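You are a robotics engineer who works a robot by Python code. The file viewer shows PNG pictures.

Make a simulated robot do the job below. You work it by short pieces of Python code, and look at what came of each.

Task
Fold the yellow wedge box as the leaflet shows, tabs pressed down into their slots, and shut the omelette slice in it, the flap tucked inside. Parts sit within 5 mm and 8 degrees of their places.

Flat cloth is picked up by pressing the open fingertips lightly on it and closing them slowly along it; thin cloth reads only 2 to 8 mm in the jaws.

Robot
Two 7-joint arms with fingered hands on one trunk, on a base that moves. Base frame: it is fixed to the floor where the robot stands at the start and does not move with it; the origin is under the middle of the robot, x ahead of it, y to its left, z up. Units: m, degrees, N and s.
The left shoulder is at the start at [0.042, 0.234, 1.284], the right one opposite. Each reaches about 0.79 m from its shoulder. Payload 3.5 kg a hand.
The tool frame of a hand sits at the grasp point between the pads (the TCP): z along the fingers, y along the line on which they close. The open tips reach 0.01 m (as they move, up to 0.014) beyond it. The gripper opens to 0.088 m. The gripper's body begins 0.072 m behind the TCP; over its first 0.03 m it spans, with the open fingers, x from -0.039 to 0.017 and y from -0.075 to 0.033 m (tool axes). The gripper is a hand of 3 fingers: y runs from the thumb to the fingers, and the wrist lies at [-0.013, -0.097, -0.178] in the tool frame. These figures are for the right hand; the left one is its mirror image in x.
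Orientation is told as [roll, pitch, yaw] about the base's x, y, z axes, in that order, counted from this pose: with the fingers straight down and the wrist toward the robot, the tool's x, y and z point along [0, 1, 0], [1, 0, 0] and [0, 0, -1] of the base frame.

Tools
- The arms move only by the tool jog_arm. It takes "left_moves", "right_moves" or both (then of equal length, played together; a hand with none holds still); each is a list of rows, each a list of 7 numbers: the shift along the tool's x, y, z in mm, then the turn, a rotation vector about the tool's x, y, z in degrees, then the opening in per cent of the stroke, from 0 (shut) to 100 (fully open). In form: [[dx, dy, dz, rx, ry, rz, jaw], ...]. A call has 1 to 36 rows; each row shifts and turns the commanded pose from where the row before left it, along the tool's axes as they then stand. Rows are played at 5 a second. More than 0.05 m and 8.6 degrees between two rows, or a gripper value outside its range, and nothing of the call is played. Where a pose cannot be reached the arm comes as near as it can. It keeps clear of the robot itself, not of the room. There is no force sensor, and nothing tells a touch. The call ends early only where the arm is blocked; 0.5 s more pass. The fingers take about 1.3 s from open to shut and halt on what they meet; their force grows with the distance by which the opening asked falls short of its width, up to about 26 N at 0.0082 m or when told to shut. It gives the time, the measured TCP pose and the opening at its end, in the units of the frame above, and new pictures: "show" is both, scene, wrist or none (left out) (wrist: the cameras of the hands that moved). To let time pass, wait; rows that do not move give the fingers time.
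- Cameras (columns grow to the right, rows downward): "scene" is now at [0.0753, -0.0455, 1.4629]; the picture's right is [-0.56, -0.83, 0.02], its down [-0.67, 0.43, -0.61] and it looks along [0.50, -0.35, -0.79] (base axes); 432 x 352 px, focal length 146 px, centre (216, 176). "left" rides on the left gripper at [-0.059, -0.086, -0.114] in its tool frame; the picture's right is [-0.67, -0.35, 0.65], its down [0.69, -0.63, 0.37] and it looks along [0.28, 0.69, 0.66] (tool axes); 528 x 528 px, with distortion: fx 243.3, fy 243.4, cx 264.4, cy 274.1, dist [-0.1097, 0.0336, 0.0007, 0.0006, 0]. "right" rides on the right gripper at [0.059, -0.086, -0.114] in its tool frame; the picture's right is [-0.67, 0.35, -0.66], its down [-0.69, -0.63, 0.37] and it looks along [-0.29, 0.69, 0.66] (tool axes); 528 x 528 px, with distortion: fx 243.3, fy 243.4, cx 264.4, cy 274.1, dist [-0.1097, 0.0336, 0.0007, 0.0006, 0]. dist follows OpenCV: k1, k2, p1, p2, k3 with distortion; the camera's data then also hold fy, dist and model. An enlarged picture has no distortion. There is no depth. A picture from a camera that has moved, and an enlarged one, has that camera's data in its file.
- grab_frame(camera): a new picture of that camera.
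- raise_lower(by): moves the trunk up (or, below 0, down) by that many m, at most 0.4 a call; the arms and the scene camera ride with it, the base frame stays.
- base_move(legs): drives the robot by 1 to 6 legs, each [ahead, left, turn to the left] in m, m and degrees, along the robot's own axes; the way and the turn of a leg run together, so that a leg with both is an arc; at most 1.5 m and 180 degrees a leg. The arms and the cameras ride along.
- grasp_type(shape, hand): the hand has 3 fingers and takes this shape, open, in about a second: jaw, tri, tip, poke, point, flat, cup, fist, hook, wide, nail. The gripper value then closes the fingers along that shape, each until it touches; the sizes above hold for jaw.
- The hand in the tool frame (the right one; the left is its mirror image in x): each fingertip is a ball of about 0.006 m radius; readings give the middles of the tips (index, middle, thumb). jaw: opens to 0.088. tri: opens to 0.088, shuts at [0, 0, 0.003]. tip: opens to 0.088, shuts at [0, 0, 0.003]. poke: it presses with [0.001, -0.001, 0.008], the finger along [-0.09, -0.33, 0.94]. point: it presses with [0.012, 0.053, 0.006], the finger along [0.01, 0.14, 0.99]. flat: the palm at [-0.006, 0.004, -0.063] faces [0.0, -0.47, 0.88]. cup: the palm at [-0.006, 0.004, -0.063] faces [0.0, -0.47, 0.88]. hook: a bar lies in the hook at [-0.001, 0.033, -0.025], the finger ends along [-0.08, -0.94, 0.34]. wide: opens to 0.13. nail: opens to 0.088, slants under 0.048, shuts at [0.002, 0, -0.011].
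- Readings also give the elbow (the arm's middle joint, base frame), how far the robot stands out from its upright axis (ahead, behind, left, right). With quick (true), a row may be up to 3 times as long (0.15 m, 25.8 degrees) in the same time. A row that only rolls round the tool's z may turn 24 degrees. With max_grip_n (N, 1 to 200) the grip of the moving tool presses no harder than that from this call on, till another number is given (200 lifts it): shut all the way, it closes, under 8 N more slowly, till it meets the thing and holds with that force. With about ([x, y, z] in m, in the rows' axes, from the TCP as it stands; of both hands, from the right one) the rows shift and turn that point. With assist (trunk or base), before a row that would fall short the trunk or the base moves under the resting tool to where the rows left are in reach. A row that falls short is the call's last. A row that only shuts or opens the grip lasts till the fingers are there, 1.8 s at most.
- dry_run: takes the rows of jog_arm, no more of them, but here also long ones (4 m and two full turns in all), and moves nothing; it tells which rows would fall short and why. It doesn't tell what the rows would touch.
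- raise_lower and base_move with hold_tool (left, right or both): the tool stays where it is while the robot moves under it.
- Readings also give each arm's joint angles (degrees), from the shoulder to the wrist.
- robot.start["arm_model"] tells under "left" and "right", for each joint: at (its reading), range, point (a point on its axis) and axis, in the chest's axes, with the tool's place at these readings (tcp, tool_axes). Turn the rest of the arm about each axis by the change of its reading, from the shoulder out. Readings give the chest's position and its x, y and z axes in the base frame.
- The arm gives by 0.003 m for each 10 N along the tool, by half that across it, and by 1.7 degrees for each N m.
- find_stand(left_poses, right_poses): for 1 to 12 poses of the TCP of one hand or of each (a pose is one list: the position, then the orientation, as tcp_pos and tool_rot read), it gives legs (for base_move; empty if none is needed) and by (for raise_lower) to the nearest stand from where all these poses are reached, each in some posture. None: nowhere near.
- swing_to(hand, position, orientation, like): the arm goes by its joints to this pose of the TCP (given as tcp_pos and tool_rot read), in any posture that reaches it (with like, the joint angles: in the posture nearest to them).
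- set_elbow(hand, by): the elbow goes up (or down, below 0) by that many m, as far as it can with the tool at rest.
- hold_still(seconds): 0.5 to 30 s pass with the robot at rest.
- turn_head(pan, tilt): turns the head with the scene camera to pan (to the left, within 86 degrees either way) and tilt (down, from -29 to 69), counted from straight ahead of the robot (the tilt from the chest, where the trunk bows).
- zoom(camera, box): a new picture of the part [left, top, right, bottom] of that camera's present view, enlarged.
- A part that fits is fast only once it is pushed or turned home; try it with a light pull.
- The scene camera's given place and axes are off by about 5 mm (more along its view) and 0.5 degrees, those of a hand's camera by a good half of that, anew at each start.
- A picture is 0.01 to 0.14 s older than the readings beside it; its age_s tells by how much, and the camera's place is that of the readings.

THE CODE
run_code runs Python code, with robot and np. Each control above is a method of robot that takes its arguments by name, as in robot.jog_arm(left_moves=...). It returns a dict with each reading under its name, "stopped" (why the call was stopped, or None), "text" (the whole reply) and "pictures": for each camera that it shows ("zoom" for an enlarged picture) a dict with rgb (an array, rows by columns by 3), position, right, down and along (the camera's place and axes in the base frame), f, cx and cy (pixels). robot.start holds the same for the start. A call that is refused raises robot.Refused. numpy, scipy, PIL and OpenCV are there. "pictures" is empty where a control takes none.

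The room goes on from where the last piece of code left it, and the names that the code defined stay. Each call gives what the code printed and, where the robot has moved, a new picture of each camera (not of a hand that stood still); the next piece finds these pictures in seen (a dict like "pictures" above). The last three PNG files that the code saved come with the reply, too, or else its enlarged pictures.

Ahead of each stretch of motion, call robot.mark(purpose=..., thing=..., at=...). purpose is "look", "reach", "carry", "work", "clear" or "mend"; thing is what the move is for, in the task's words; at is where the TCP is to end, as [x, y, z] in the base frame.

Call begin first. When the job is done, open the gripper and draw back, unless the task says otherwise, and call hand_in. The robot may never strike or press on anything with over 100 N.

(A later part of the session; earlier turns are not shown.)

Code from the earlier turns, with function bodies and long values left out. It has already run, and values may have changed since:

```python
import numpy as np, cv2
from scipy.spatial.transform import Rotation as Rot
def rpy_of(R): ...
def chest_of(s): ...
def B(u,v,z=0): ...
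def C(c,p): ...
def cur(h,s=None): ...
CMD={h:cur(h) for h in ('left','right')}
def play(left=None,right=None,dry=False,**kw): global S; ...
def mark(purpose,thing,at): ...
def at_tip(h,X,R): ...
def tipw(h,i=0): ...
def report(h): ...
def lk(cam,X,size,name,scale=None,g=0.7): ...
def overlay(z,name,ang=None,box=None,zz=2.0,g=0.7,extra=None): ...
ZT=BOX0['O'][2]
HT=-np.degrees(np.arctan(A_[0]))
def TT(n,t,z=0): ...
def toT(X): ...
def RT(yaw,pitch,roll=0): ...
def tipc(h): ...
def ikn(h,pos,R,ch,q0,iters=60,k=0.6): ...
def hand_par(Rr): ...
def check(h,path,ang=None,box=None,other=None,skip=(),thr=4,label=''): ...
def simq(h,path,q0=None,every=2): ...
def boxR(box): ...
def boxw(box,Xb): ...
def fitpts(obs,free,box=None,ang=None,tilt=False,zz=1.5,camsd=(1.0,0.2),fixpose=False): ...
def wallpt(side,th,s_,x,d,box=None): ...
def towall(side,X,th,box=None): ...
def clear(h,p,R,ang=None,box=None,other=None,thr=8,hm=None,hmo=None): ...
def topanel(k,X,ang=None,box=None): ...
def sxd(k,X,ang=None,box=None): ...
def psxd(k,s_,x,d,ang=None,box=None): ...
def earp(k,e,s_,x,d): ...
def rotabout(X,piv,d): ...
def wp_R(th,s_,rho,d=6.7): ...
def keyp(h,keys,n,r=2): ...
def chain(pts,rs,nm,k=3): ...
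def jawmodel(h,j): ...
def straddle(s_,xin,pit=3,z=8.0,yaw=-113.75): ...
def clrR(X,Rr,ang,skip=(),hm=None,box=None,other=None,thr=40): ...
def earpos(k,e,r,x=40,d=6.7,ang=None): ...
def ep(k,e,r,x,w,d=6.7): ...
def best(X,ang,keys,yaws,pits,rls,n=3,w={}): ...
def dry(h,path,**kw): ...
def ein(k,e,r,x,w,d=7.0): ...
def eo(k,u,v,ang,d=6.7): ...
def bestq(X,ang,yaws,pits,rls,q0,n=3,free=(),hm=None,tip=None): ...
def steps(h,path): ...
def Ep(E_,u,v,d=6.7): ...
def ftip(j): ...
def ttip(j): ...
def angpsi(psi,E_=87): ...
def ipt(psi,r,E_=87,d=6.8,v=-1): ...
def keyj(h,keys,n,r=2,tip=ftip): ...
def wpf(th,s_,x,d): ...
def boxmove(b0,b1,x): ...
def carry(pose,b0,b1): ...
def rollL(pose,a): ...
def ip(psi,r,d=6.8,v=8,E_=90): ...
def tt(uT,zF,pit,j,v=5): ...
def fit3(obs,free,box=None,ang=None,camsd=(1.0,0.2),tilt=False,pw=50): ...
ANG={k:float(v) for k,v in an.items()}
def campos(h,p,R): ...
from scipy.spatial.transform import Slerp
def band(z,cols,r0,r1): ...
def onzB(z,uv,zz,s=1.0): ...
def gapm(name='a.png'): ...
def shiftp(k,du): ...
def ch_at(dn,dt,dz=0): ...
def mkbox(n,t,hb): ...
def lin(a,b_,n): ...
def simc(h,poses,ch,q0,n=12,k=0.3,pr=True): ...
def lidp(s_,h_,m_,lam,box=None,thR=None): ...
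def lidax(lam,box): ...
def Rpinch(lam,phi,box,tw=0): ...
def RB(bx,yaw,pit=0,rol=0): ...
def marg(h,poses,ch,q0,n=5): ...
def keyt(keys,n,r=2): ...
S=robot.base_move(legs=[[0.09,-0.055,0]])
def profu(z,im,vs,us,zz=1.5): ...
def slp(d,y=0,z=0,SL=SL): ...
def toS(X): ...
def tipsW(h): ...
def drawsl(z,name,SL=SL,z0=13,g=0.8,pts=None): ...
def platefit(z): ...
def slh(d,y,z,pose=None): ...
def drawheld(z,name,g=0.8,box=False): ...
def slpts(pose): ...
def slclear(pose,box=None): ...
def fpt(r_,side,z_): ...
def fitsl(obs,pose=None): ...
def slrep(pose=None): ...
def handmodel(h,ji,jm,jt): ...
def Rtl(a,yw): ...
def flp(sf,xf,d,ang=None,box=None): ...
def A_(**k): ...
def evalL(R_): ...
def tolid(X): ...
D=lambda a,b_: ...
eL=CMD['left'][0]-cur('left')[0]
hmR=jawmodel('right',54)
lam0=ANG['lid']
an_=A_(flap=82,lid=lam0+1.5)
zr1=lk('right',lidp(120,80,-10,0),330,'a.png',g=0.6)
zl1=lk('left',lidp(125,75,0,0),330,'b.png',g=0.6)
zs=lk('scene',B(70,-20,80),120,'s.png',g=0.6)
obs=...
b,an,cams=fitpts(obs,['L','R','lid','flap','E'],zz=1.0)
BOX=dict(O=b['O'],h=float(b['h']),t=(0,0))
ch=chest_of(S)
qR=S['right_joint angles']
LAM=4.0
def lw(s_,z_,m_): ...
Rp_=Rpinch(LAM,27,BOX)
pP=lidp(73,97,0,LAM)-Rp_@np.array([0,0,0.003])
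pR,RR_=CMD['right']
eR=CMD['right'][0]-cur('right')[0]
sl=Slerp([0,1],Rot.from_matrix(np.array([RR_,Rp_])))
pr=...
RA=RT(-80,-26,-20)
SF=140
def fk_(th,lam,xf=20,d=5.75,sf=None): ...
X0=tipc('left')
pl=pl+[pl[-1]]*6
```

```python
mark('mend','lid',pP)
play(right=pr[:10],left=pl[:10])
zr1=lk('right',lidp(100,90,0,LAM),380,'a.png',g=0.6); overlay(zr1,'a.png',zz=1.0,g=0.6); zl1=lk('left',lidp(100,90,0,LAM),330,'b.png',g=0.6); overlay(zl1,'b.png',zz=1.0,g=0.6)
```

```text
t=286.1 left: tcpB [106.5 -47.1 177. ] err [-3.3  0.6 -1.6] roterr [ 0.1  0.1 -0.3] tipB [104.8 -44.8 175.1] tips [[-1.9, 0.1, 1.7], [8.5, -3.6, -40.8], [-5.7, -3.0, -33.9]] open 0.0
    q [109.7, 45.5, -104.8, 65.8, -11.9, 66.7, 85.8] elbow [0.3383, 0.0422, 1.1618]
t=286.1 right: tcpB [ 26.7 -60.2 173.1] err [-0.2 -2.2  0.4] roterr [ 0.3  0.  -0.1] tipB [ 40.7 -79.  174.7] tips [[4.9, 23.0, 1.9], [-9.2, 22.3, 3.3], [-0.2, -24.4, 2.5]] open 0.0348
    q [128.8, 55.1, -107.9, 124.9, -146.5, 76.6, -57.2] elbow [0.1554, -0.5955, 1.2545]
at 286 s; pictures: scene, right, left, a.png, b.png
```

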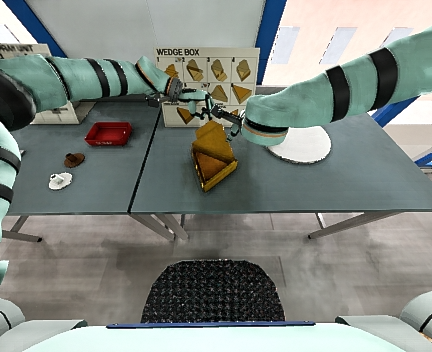

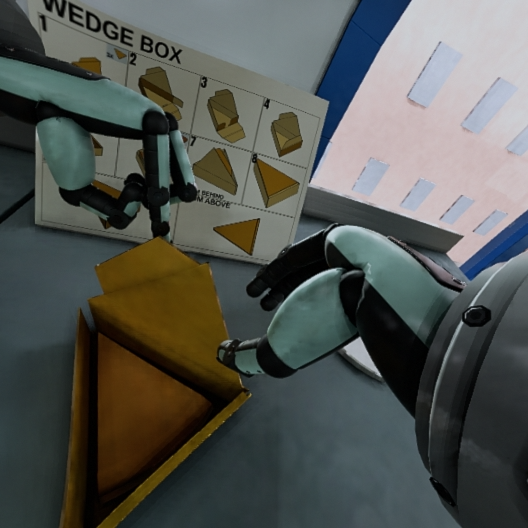

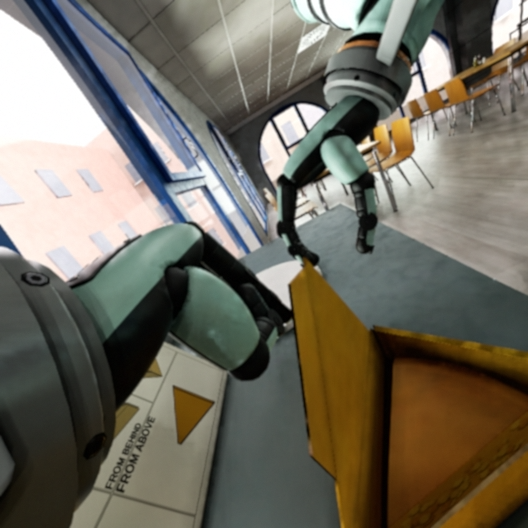

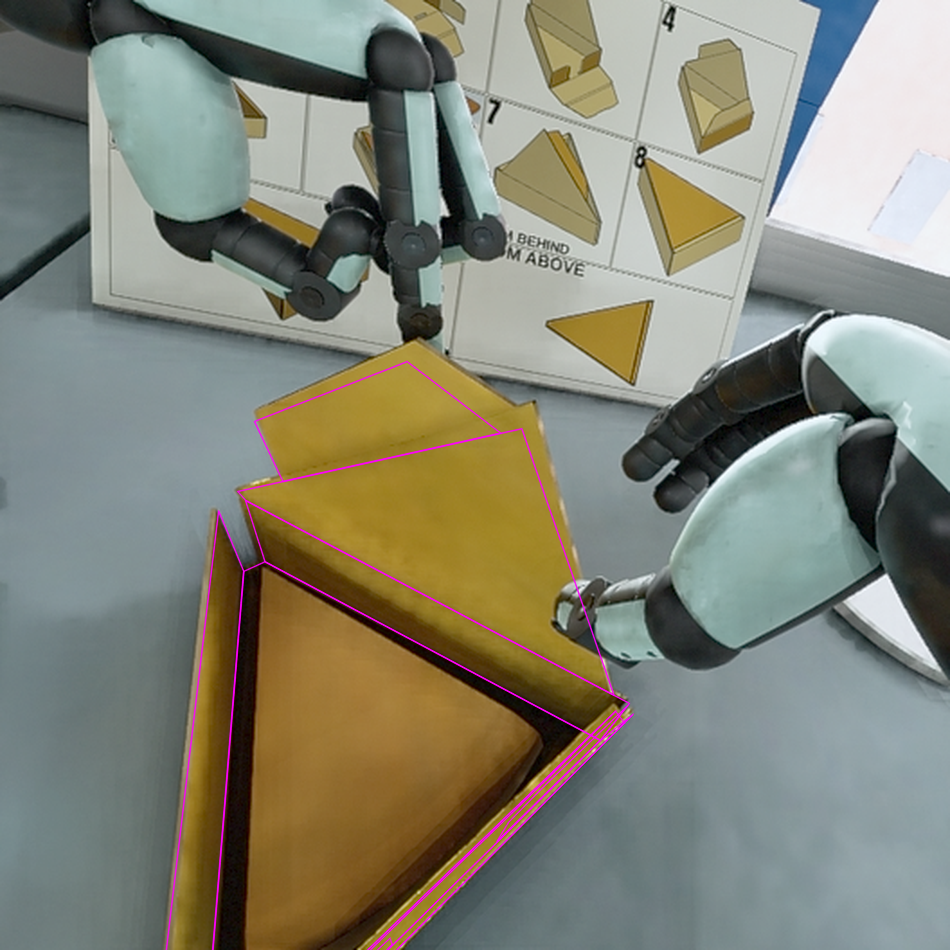

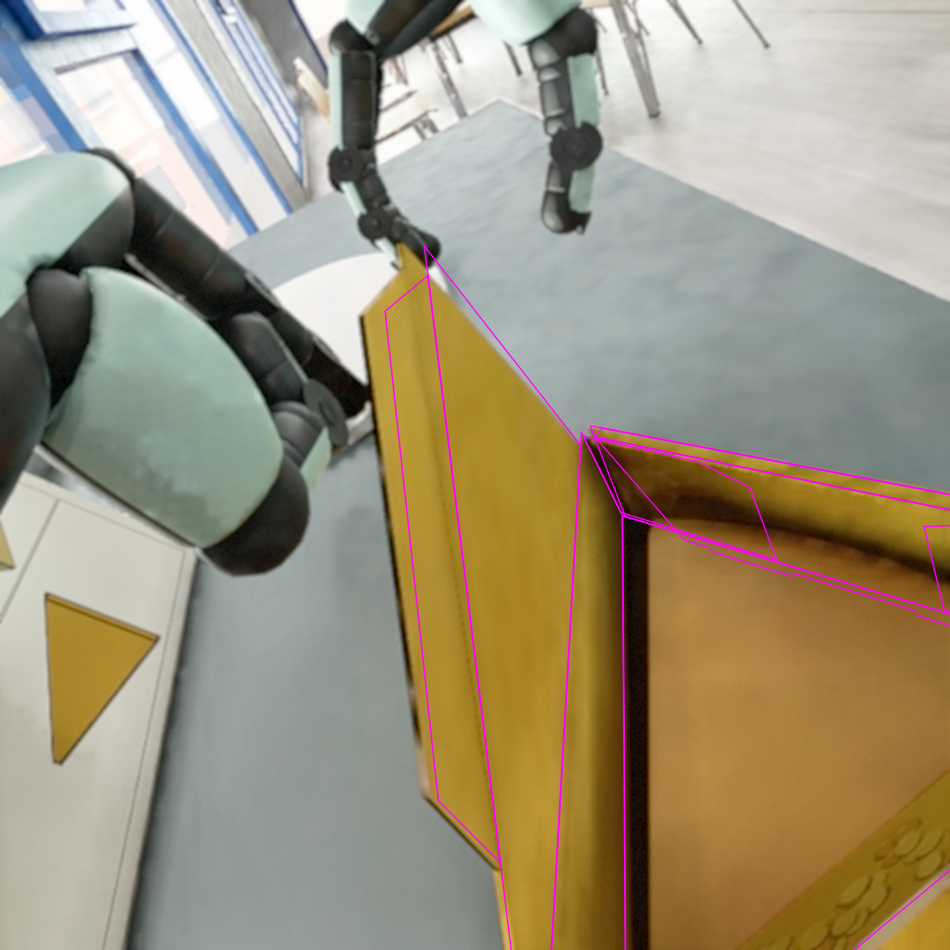

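```python
LAM=3.0; ANG.update(lid=LAM)
eR=CMD['right'][0]-cur('right')[0]
pP=lidp(73,97,0,LAM)-Rp_@np.array([0,0,0.003]); pR,RR_=CMD['right']
pr=keyt([(0,pR,RR_,40),(0.45,lw(52,166,5.5)+eR,Rp_,34),(1,pP+eR,Rp_,26)],5,r=1); pr.append((pr[-1][0],Rp_,0.0))
print(steps('right',pr))
mark('reach','lid',pP)
play(right=pr,max_grip_n=200); print([tolid(t).round(1) for t in tipsW('right')])
zr1=lk('right',lidp(110,80,0,LAM),420,'a.png',g=0.6); overlay(zr1,'a.png',zz=1.0,g=0.6); zl1=lk('left',lidp(100,90,0,LAM),330,'b.png',g=0.6); overlay(zl1,'b.png',zz=1.0,g=0.6)
zs=lk('scene',B(70,-20,80),120,'s.png',g=0.6); overlay(zs,'s.png',zz=1.0)
```

```text
(np.float64(11.4), np.float64(0.5))
t=289.5 right: tcpB [ 63.3 -46.7 153. ] err [-0.9 -0.1  0.6] roterr [ 0.4 -0.2 -0.2] tipB [ 69.6 -47.4 153.4] tips [[5.0, 3.3, 2.1], [-9.3, 5.4, 2.8], [0.1, -4.2, 2.5]] open 0.0
    q [125.4, 47.3, -107.1, 117.6, -149.0, 76.4, -54.6] elbow [0.1872, -0.5698, 1.2361]
[array([ 77.2, 153.7,   2.8]), array([ 64.9, 146.6,   0.3]), array([ 73.1, 150.6,  10.1])]
at 290 s; pictures: scene, right, a.png, b.png, s.png
```

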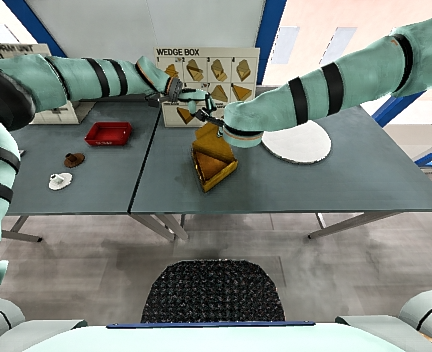

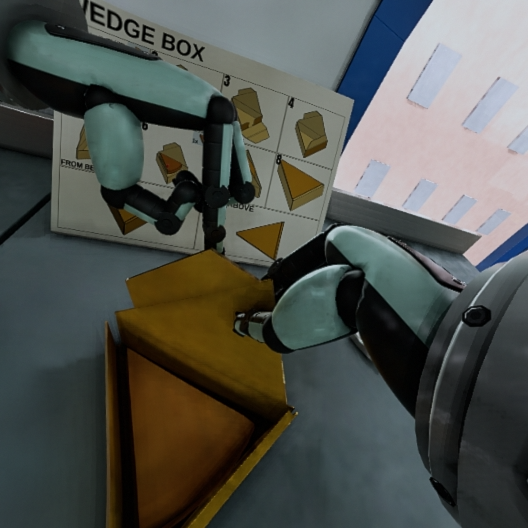

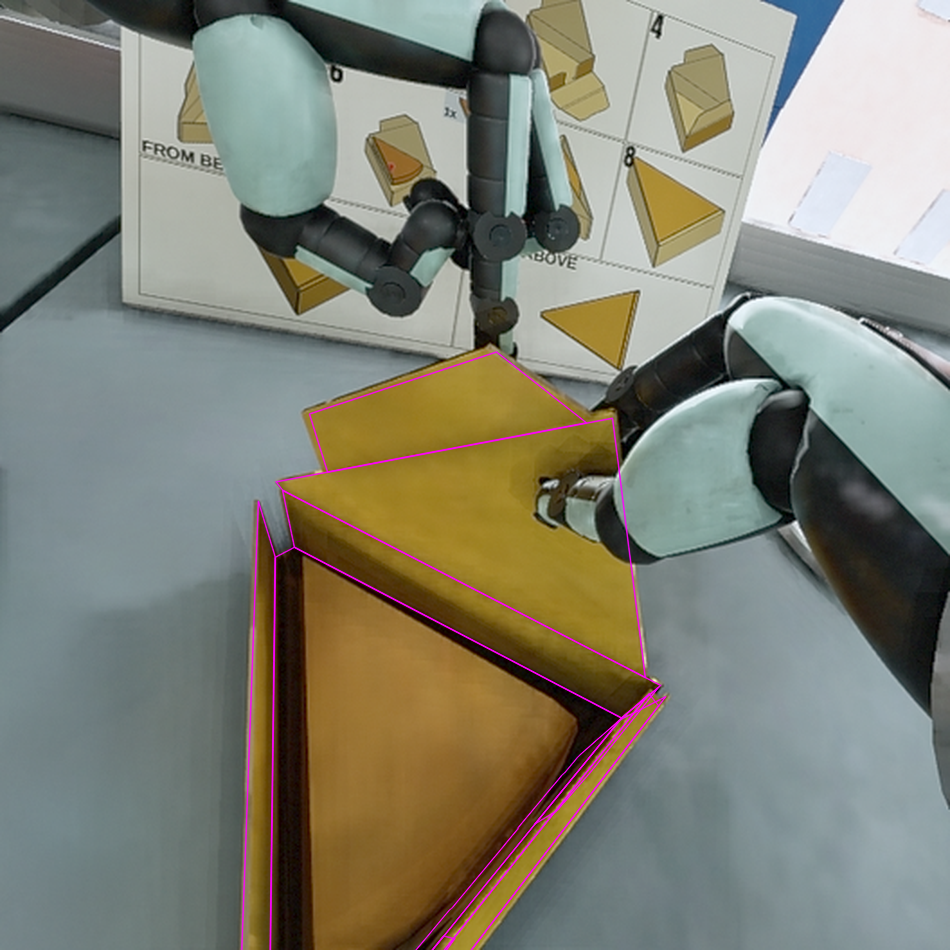

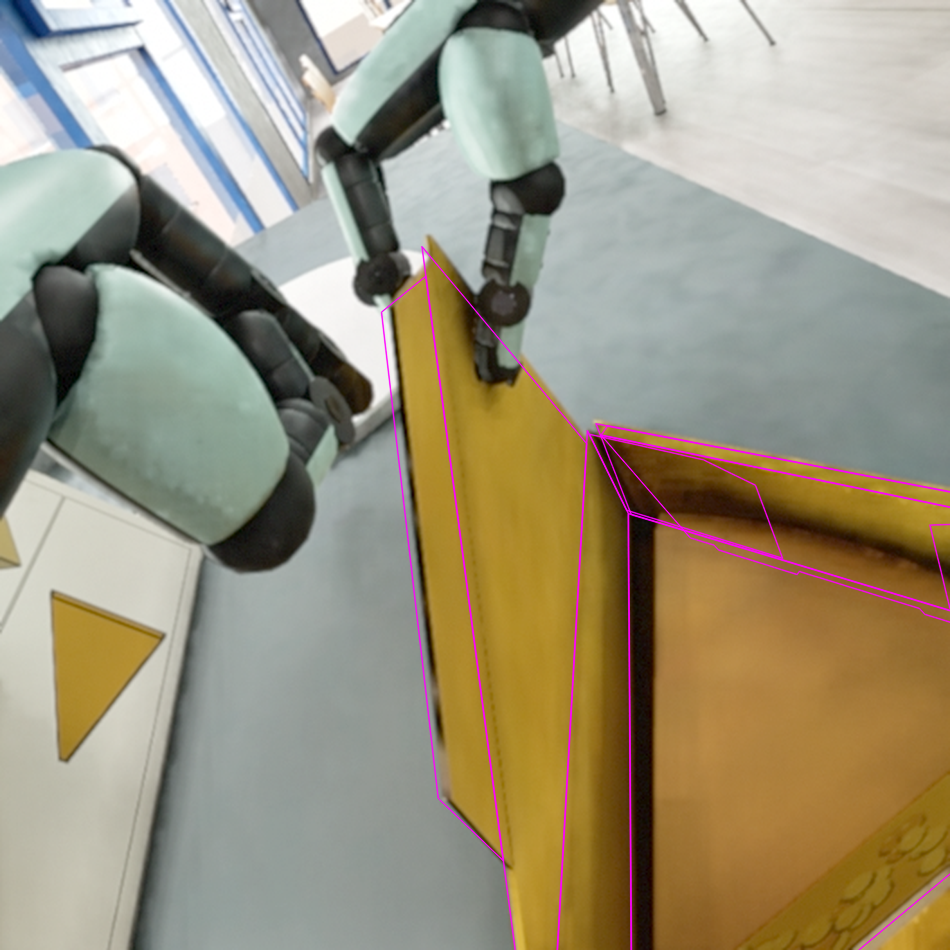

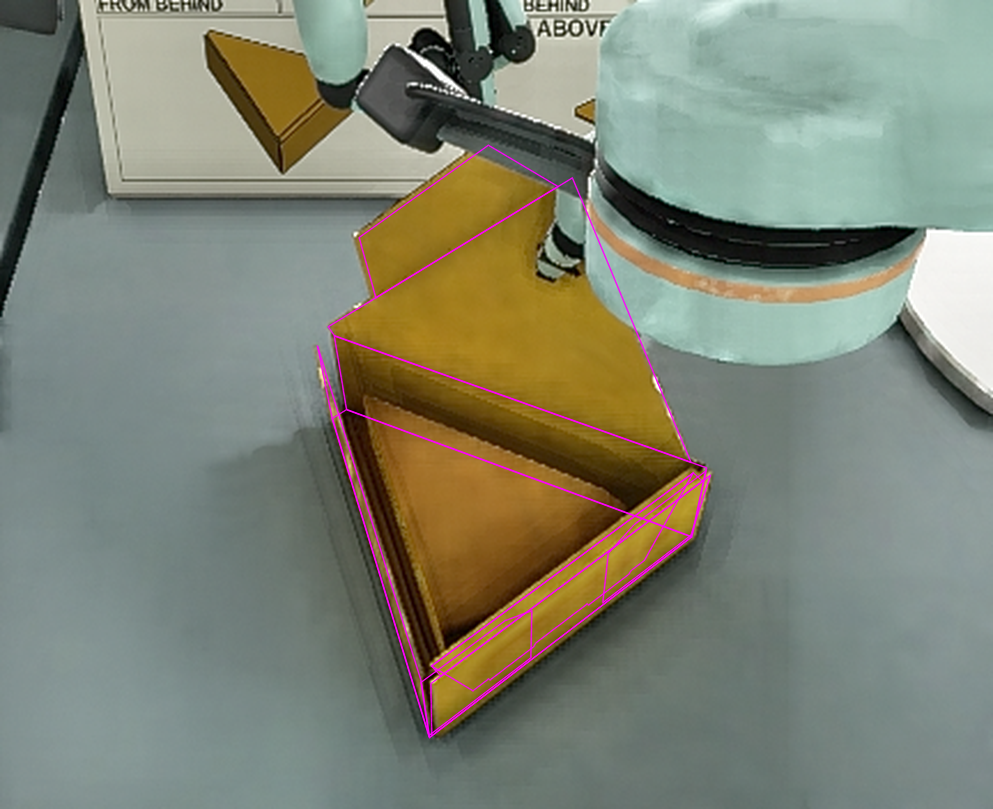

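```python
LAM=4.0; ANG.update(lid=LAM)
eL=tipc('left')-tipw('left'); print(eL*1000)
X0=tipc('left')
keys=[(0,X0,RA,0),(0.2,fk_(0,LAM,20,6.5),RA,0),(0.4,fk_(20,LAM),RA,20),(0.6,fk_(40,LAM),RA,40),(0.8,fk_(58,LAM),RA,58),(1,fk_(76,LAM),RA,76)]
pl,ex=keyp('left',keys,10,r=1); print(steps('left',pl),dry('left',pl))
mark('work','flap',pl[-1][0])
play(left=pl); report('right')
an_=A_(flap=76)
zr1=lk('right',lidp(110,80,0,LAM),420,'a.png',g=0.6); overlay(zr1,'a.png',an_,zz=1.0,g=0.6); zl1=lk('left',lidp(110,80,10,LAM),330,'b.png',g=0.6); overlay(zl1,'b.png',an_,zz=1.0,g=0.6)
zs=lk('scene',B(70,-20,80),120,'s.png',g=0.6); overlay(zs,'s.png',an_,zz=1.0)
```

```text
[2.5251 1.5853 0.3021]
(np.float64(5.1), np.float64(0.0)) every row is in reach
t=291.9 left: tcpB [ 88.1 -18.3 170.1] err [-2.1  1.8  1. ] roterr [ 0.1  0.1 -0.3] tipB [ 85.  -15.9 167.7] tips [[-2.8, 0.5, 2.9], [8.5, -3.6, -40.8], [-5.7, -3.0, -33.9]] open 0.0
    q [109.6, 52.0, -104.6, 78.7, -10.2, 58.7, 86.9] elbow [0.332, 0.0737, 1.1682]
t=291.9 right: tcpB [ 62.7 -46.1 153.3] err [-1.5  0.4  0.9] roterr [ 0.5 -0.   0.1] tipB [ 67.7 -44.5 154.1] tips [[5.1, 0.7, 1.4], [-5.5, 6.6, 4.0], [-3.2, -4.3, 2.0]] open 0.0
    q [125.4, 47.3, -107.1, 117.7, -148.9, 76.2, -54.7] elbow [0.1872, -0.5698, 1.2361]
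at 292 s; pictures: scene, left, a.png, b.png, s.png
```

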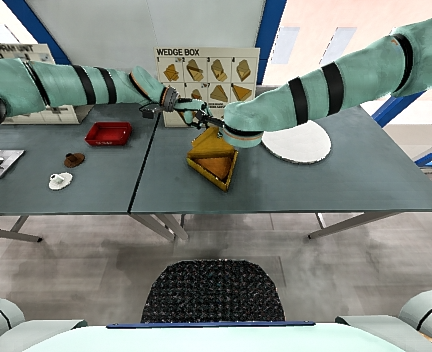

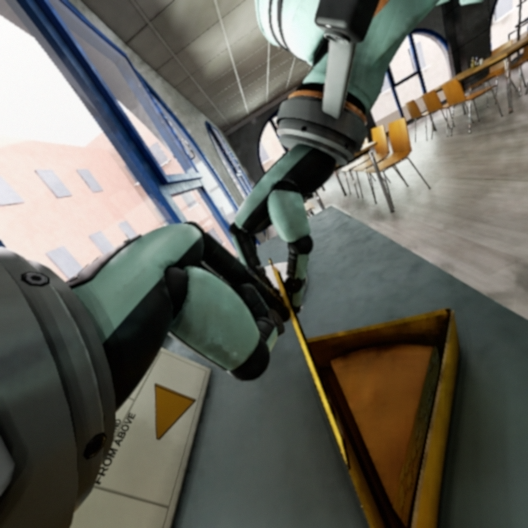

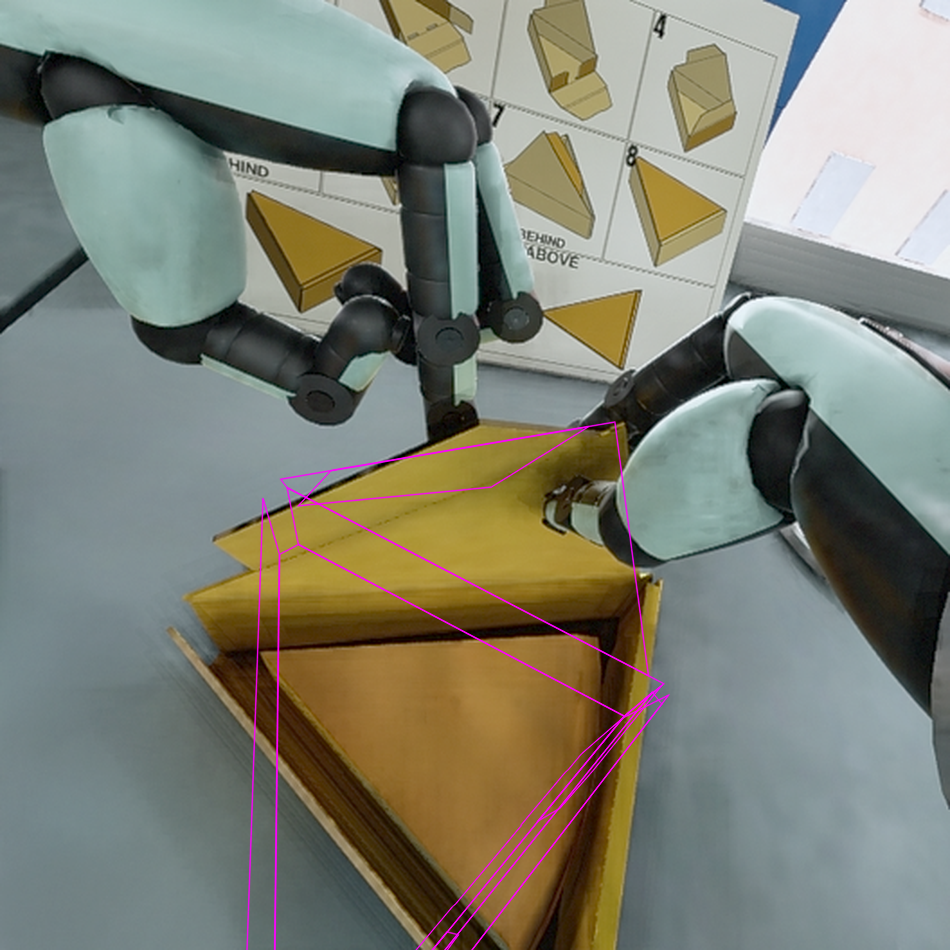

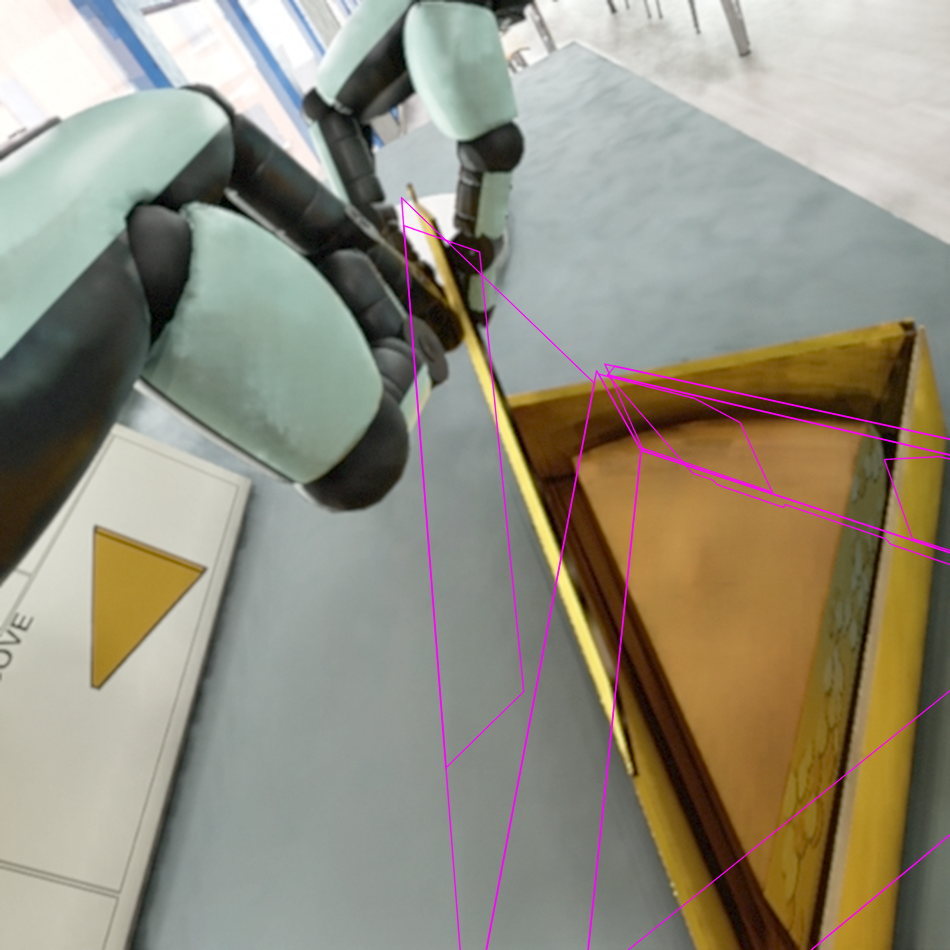

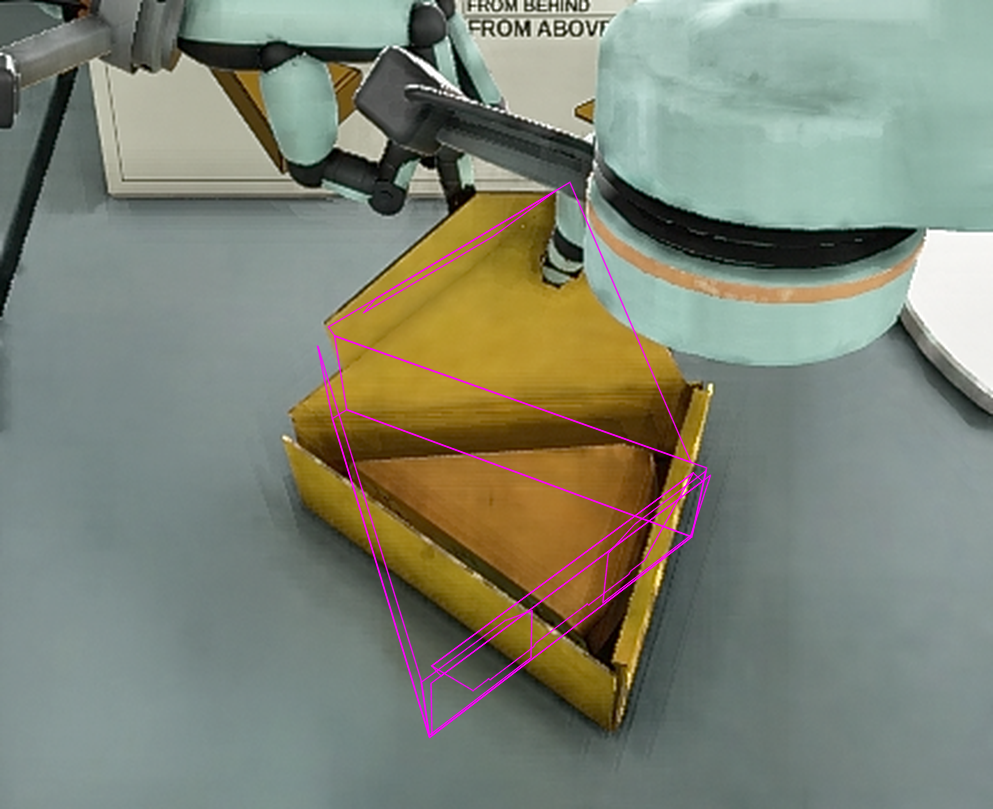

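```python
zr1=lk('right',lidp(110,60,20,LAM),440,'a.png',g=0.6); zl1=lk('left',lidp(100,40,40,LAM),400,'b.png',g=0.6); zs=lk('scene',B(55,-20,70),100,'s.png',g=0.6)
```

```text
at 292 s; pictures: a.png, b.png, s.png
```

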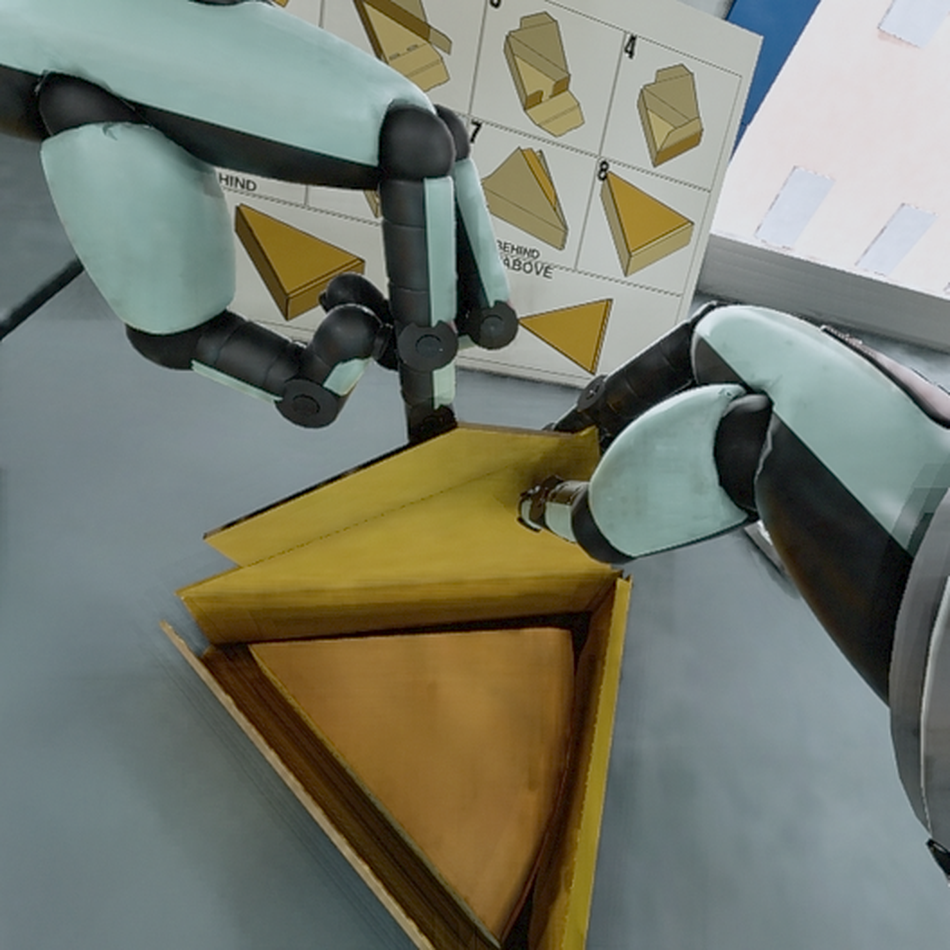

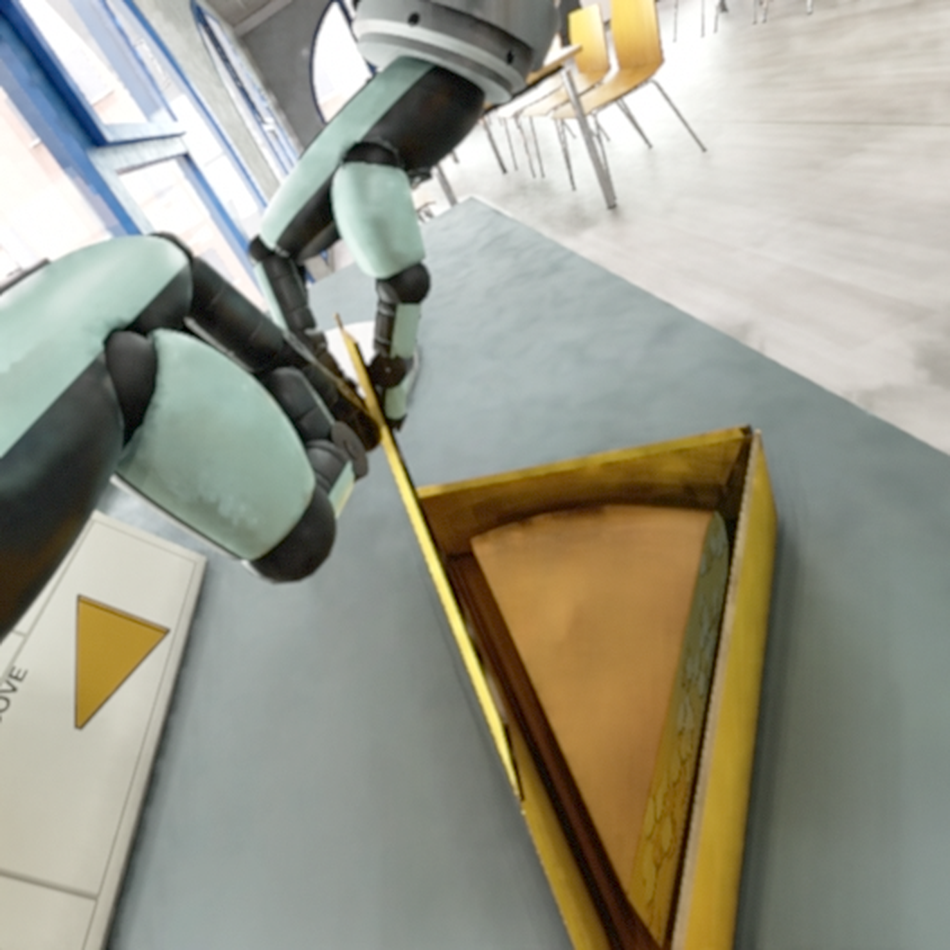

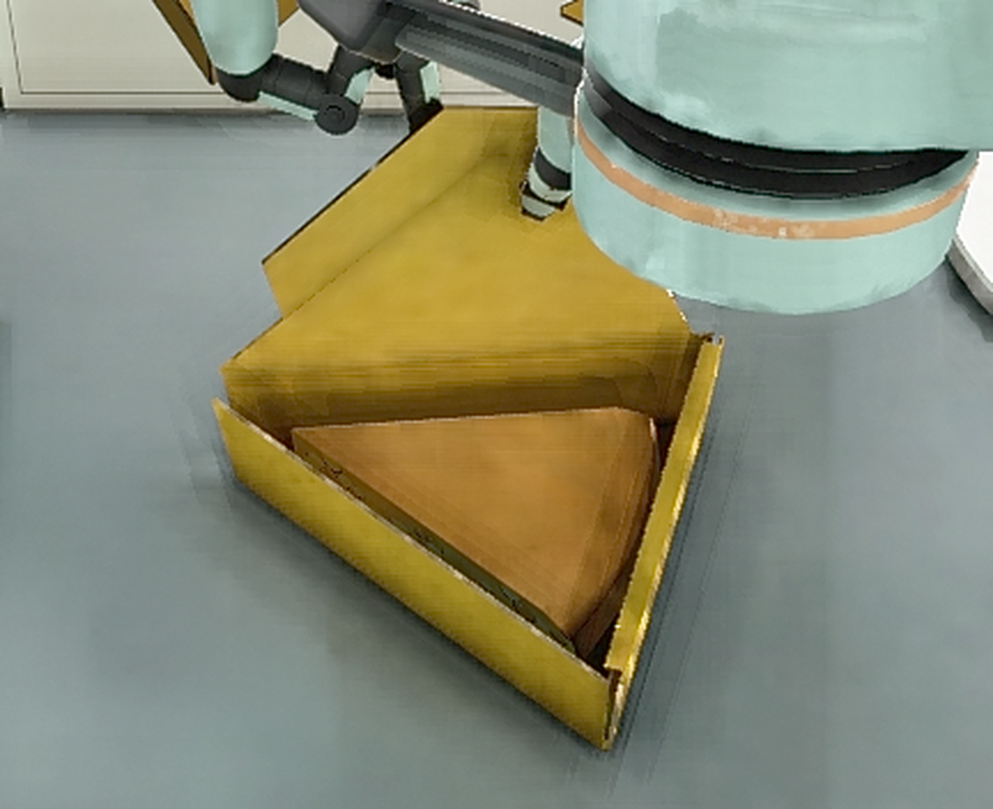

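```python
obs=[(zr1,(597,428),'lid',(138.7,-226.1)),(zl1,(338,315),'lid',(138.7,-226.1)),(zr1,(458,425),'flap',(170.6,-215.5)),(zr1,(205,537),'flap',(201.5,-127.2)),(zl1,(506,726),'flap',(201.5,-127.2)),
     (zr1,(242,568),'flap',(184.6,-97.4)),(zl1,(520,799),'flap',(184.6,-97.4)),(zr1,(177,593),'lid',(199.3,-56.2)),(zr1,(163,624),'L',(195,52.4)),(zr1,(630,579),'E',(-52.7,-79.7)),
     (zl1,(749,427),'E',(-52.7,79.7)),(zl1,(757,432),'L',(21,129)),(zl1,(776,512),'L',(0,81.2)),
     (zs,(442,107),'flap',(170.6,-215.5)),(zs,(262,263),'flap',(201.5,-127.2)),(zs,(283,318),'flap',(184.6,-97.4)),(zs,(220,367),'lid',(199.3,-56.2)),(zs,(216,400),'L',(195,52.4)),(zs,(236,476),'L',(174,4.6)),(zs,(604,749),'L',(0,81.2)),(zs,(721,339),'E',(-52.7,-79.7))]
b,an,cams=fitpts(obs,['L','R','lid','flap','E'],box=dict(O=TT(140,-255,0),h=HT+70,t=(0,0)),zz=1.0,tilt=True)
print(toT(b['O']))
BOX=dict(O=np.r_[b['O'][:2],ZT],h=float(b['h']),t=(0,0)); ANG.update({k:float(an[k]) for k in ('R','lid','flap')})
print('left tip',tolid(tipw('left')).round(1),'right tips',[tolid(t).round(1) for t in tipsW('right')],[toT(B(*q)).round(0) for q in [(0,81,0),(0,-81,0),(174,0,0)]])
ch=chest_of(S); qR=S['right_joint angles']
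for lam,phi,tw in [(-4,27,0),(-4,15,0),(-4,5,0),(-12,20,0),(-4,20,12)]:
    R_=Rpinch(lam,phi,BOX,tw); p_=lidp(72,97,0,-4); q=simc('right',[cur('right'),(p_,R_)],ch,qR,pr=False); print(lam,phi,tw,np.round(np.array(rpy_of(R_))-[0,0,HT]),q.round(0))
for yaw,pit in [(4,37),(-10,37),(-20,30),(4,20)]:
    R_=RT(yaw,pit); p_=lw(48,62,15); q=simc('right',[cur('right'),(lw(0,150,0),RT(yaw,10)),(p_,R_)],ch,qR,pr=False); print('T',yaw,pit,q.round(0))
```

```text
T [ 149.4 -279.3    1.5] hd 72.9 tilt [-2.1  0.3] {'L': (np.float64(90.0), np.float64(0.9)), 'R': (np.float64(88.0), np.float64(1.4)), 'lid': (np.float64(10.6), np.float64(1.6)), 'flap': (np.float64(2.6), np.float64(1.9)), 'E': (np.float64(86.6), np.float64(1.2))} res [2.1 0.7 0.4 0.2 0.7 1.7 0.8 1.7 0.2 2.9 0.6 0.6 1.8 0.7 0.2 1.  1.9 0.6 1.3 1.1 2.1]
[ 149.4374 -279.2683    1.548 ]
left tip [111.5 167.7  16.7] right tips [array([ 78. , 154.5,  14.9]), array([ 67.6, 147.7,  13.8]), array([ 74.4, 149.8,  22.6])] [array([  72., -255.,    0.]), array([ 227., -303.,    0.]), array([ 201., -113.,    0.])]
-4 27 0 [27.  4.  7.] [ 118.   54. -105.  102. -111.   38. -102.]
-4 15 0 [15.  4.  7.] [ 123.   49. -106.  100. -112.   50. -109.]
-4 5 0 [5. 4. 7.] [ 126.   44. -108.   97. -113.   58. -114.]
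-12 20 0 [20. 12.  7.] [ 118.   50. -101.   94.  -99.   52. -121.]
-4 20 12 [19.  8. -5.] [ 121.   49. -104.  100. -114.   55.  -98.]
T 4 37 [ 112.   34. -105.   71.  -89.   81. -154.]
T -10 37 [ 111.   36. -103.   73.  -92.   82. -139.]
T -20 30 [ 112.   38. -103.   82. -101.   79. -119.]
T 4 20 [ 115.   40. -107.   90. -106.   66. -128.]
at 292 s; pictures: none, as the robot has not moved
```

```python
pR,RR_=CMD['right']; eR=CMD['right'][0]-cur('right')[0]; TP=np.array([-0.001,0,0.0025])
G0=pR+RR_@TP; g0=tolid(G0-eR); print(g0.round(1),eR*1000)
Rp_=Rpinch(-6,22,BOX); sl=Slerp([0,1],Rot.from_matrix(np.array([RR_,Rp_])))
e2=np.r_[eR[:2],0]
keys=[(0,G0,RR_,0),(0.2,lw(g0[0],146,g0[2]-3)+e2,sl(0.15).as_matrix(),0),(0.5,lw(g0[0],146.3,3)+e2,sl(0.6).as_matrix(),0),(0.8,lw(g0[0],145.5,-10)+e2,Rp_,0),(1,lw(g0[0],141.5,-11)+e2,Rp_,0)]
pr,_=keyj('right',keys,11,r=1,tip=lambda j:TP)
RA=RT(-68,-26,-20); X0=tipc('left'); eL=tipc('left')-tipw('left')
pl,_=keyp('left',[(0,X0,CMD['left'][1]),(0.5,lw(116,170,-8)+eL,RT(-73,-26,-20)),(1,lw(118,170,-30)+eL,RA)],8,r=1); pl=pl+[pl[-1]]*3
print([(round(tolid(w[0])[2]),round(tolid(wl[0])[2])) for w,wl in zip(pr,pl)])
print([{k:v for k,v in clear('left',wl[0],wl[1],other=w[:2],hmo=jawmodel('right',2),thr=-20).items()} for w,wl in zip(pr,pl)])
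an_=A_(lid=-10,R=92)
for th in (0,50,97):
    w=at_tip('left',flp(138,20,5.75,dict(an_,flap=th)),RA); print(th,clear('left',w[0],w[1],ang=dict(an_,flap=th),other=pr[-1][:2],hmo=jawmodel('right',2),thr=5),ikn('left',w[0],w[1],ch,S['left_joint angles'])[0].round(0))
print(steps('right',pr),dry('right',pr),steps('left',pl),dry('left',pl))
```

```text
[ 74.  150.6  17.8] [ 1.5096  0.3425 -0.9443]
[(16, 6), (15, -1), (12, -8), (8, -15), (4, -21), (-1, -28), (-6, -34), (-11, -37), (-12, -37), (-13, -37), (-13, -37)]
[{'nail-other thumb': 24.7}, {'nail-other itip': 27.6}, {'nail-other index': 29.2}, {'nail-other index': 29.8}, {'nail-other index': 29.6}, {'nail-other index': 29.4}, {'nail-other index': 28.8}, {'nail-other index': 27.7}, {'nail-other index': 27.1}, {'nail-other index': 27.7}, {'nail-other index': 27.9}]
0 {'ball-flap': -1.0, 'nail-flap': 4.3, 'index-flap': -1.5, 'middle-other index': 21.8} [ 107.   54. -101.   79.  -10.   46.   98.]
50 {'ball-flap': -1.5, 'nail-flap': -1.3, 'index-flap': 1.1, 'middle-other index': 22.4} [ 108.   56. -101.   85.   -9.   42.   99.]
97 {'ball-flap': -1.6, 'nail-flap': -1.3, 'index-flap': 1.7, 'nail-other thumb': 13.1} [ 108.   55. -101.   87.   -7.   39.   99.]
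(np.float64(5.5), np.float64(5.1)) every row is in reach (np.float64(7.5), np.float64(2.0)) every row is in reach
at 292 s; pictures: scene
```

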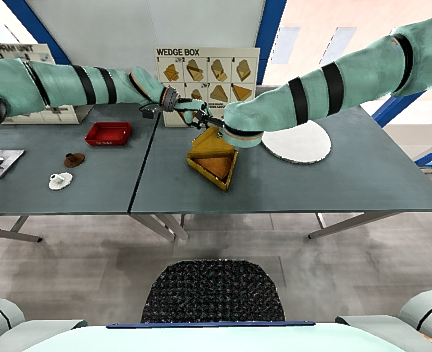

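```python
mark('mend','lid',pr[-1][0])
play(right=pr,left=pl); print([tolid(t).round(1) for t in tipsW('right')])
ANG.update(lid=-10,R=91,flap=0)
zr1=lk('right',lidp(110,50,20,-5),440,'a.png',g=0.6); overlay(zr1,'a.png',zz=1.0,g=0.6); zl1=lk('left',lidp(110,50,30,-5),400,'b.png',g=0.6); overlay(zl1,'b.png',zz=1.0,g=0.6); zs=lk('scene',B(55,-20,70),100,'s.png',g=0.6); overlay(zs,'s.png',zz=1.0,g=0.6)
```

```text
t=295.3 left: tcpB [122.  -64.7 171.6] err [-1.1  2.6  0.2] roterr [ 0.  -0.3  0. ] tipB [121.7 -62.4 169. ] tips [[-1.1, -0.3, 2.1], [8.5, -3.6, -40.8], [-5.7, -3.0, -33.9]] open 0.0
    q [109.2, 52.9, -105.0, 76.0, -6.2, 49.6, 93.1] elbow [0.3285, 0.0798, 1.1694]
t=295.3 right: tcpB [ 71.2 -64.7 149.2] err [-2.1 -1.8  5. ] roterr [ 0.7 -0.4  0.3] tipB [ 78.  -65.8 147.7] tips [[5.0, 4.0, 3.0], [-9.6, 3.8, 2.0], [2.1, -3.6, 1.8]] open 0.0
    q [119.2, 52.0, -103.6, 99.1, -106.8, 43.8, -109.6] elbow [0.1789, -0.599, 1.2137]
[array([ 77.6, 148. , -17.4]), array([ 63.7, 143.3, -16.9]), array([ 74.4, 148.7,  -9.9])]
at 295 s; pictures: scene, right, left, a.png, b.png, s.png
```

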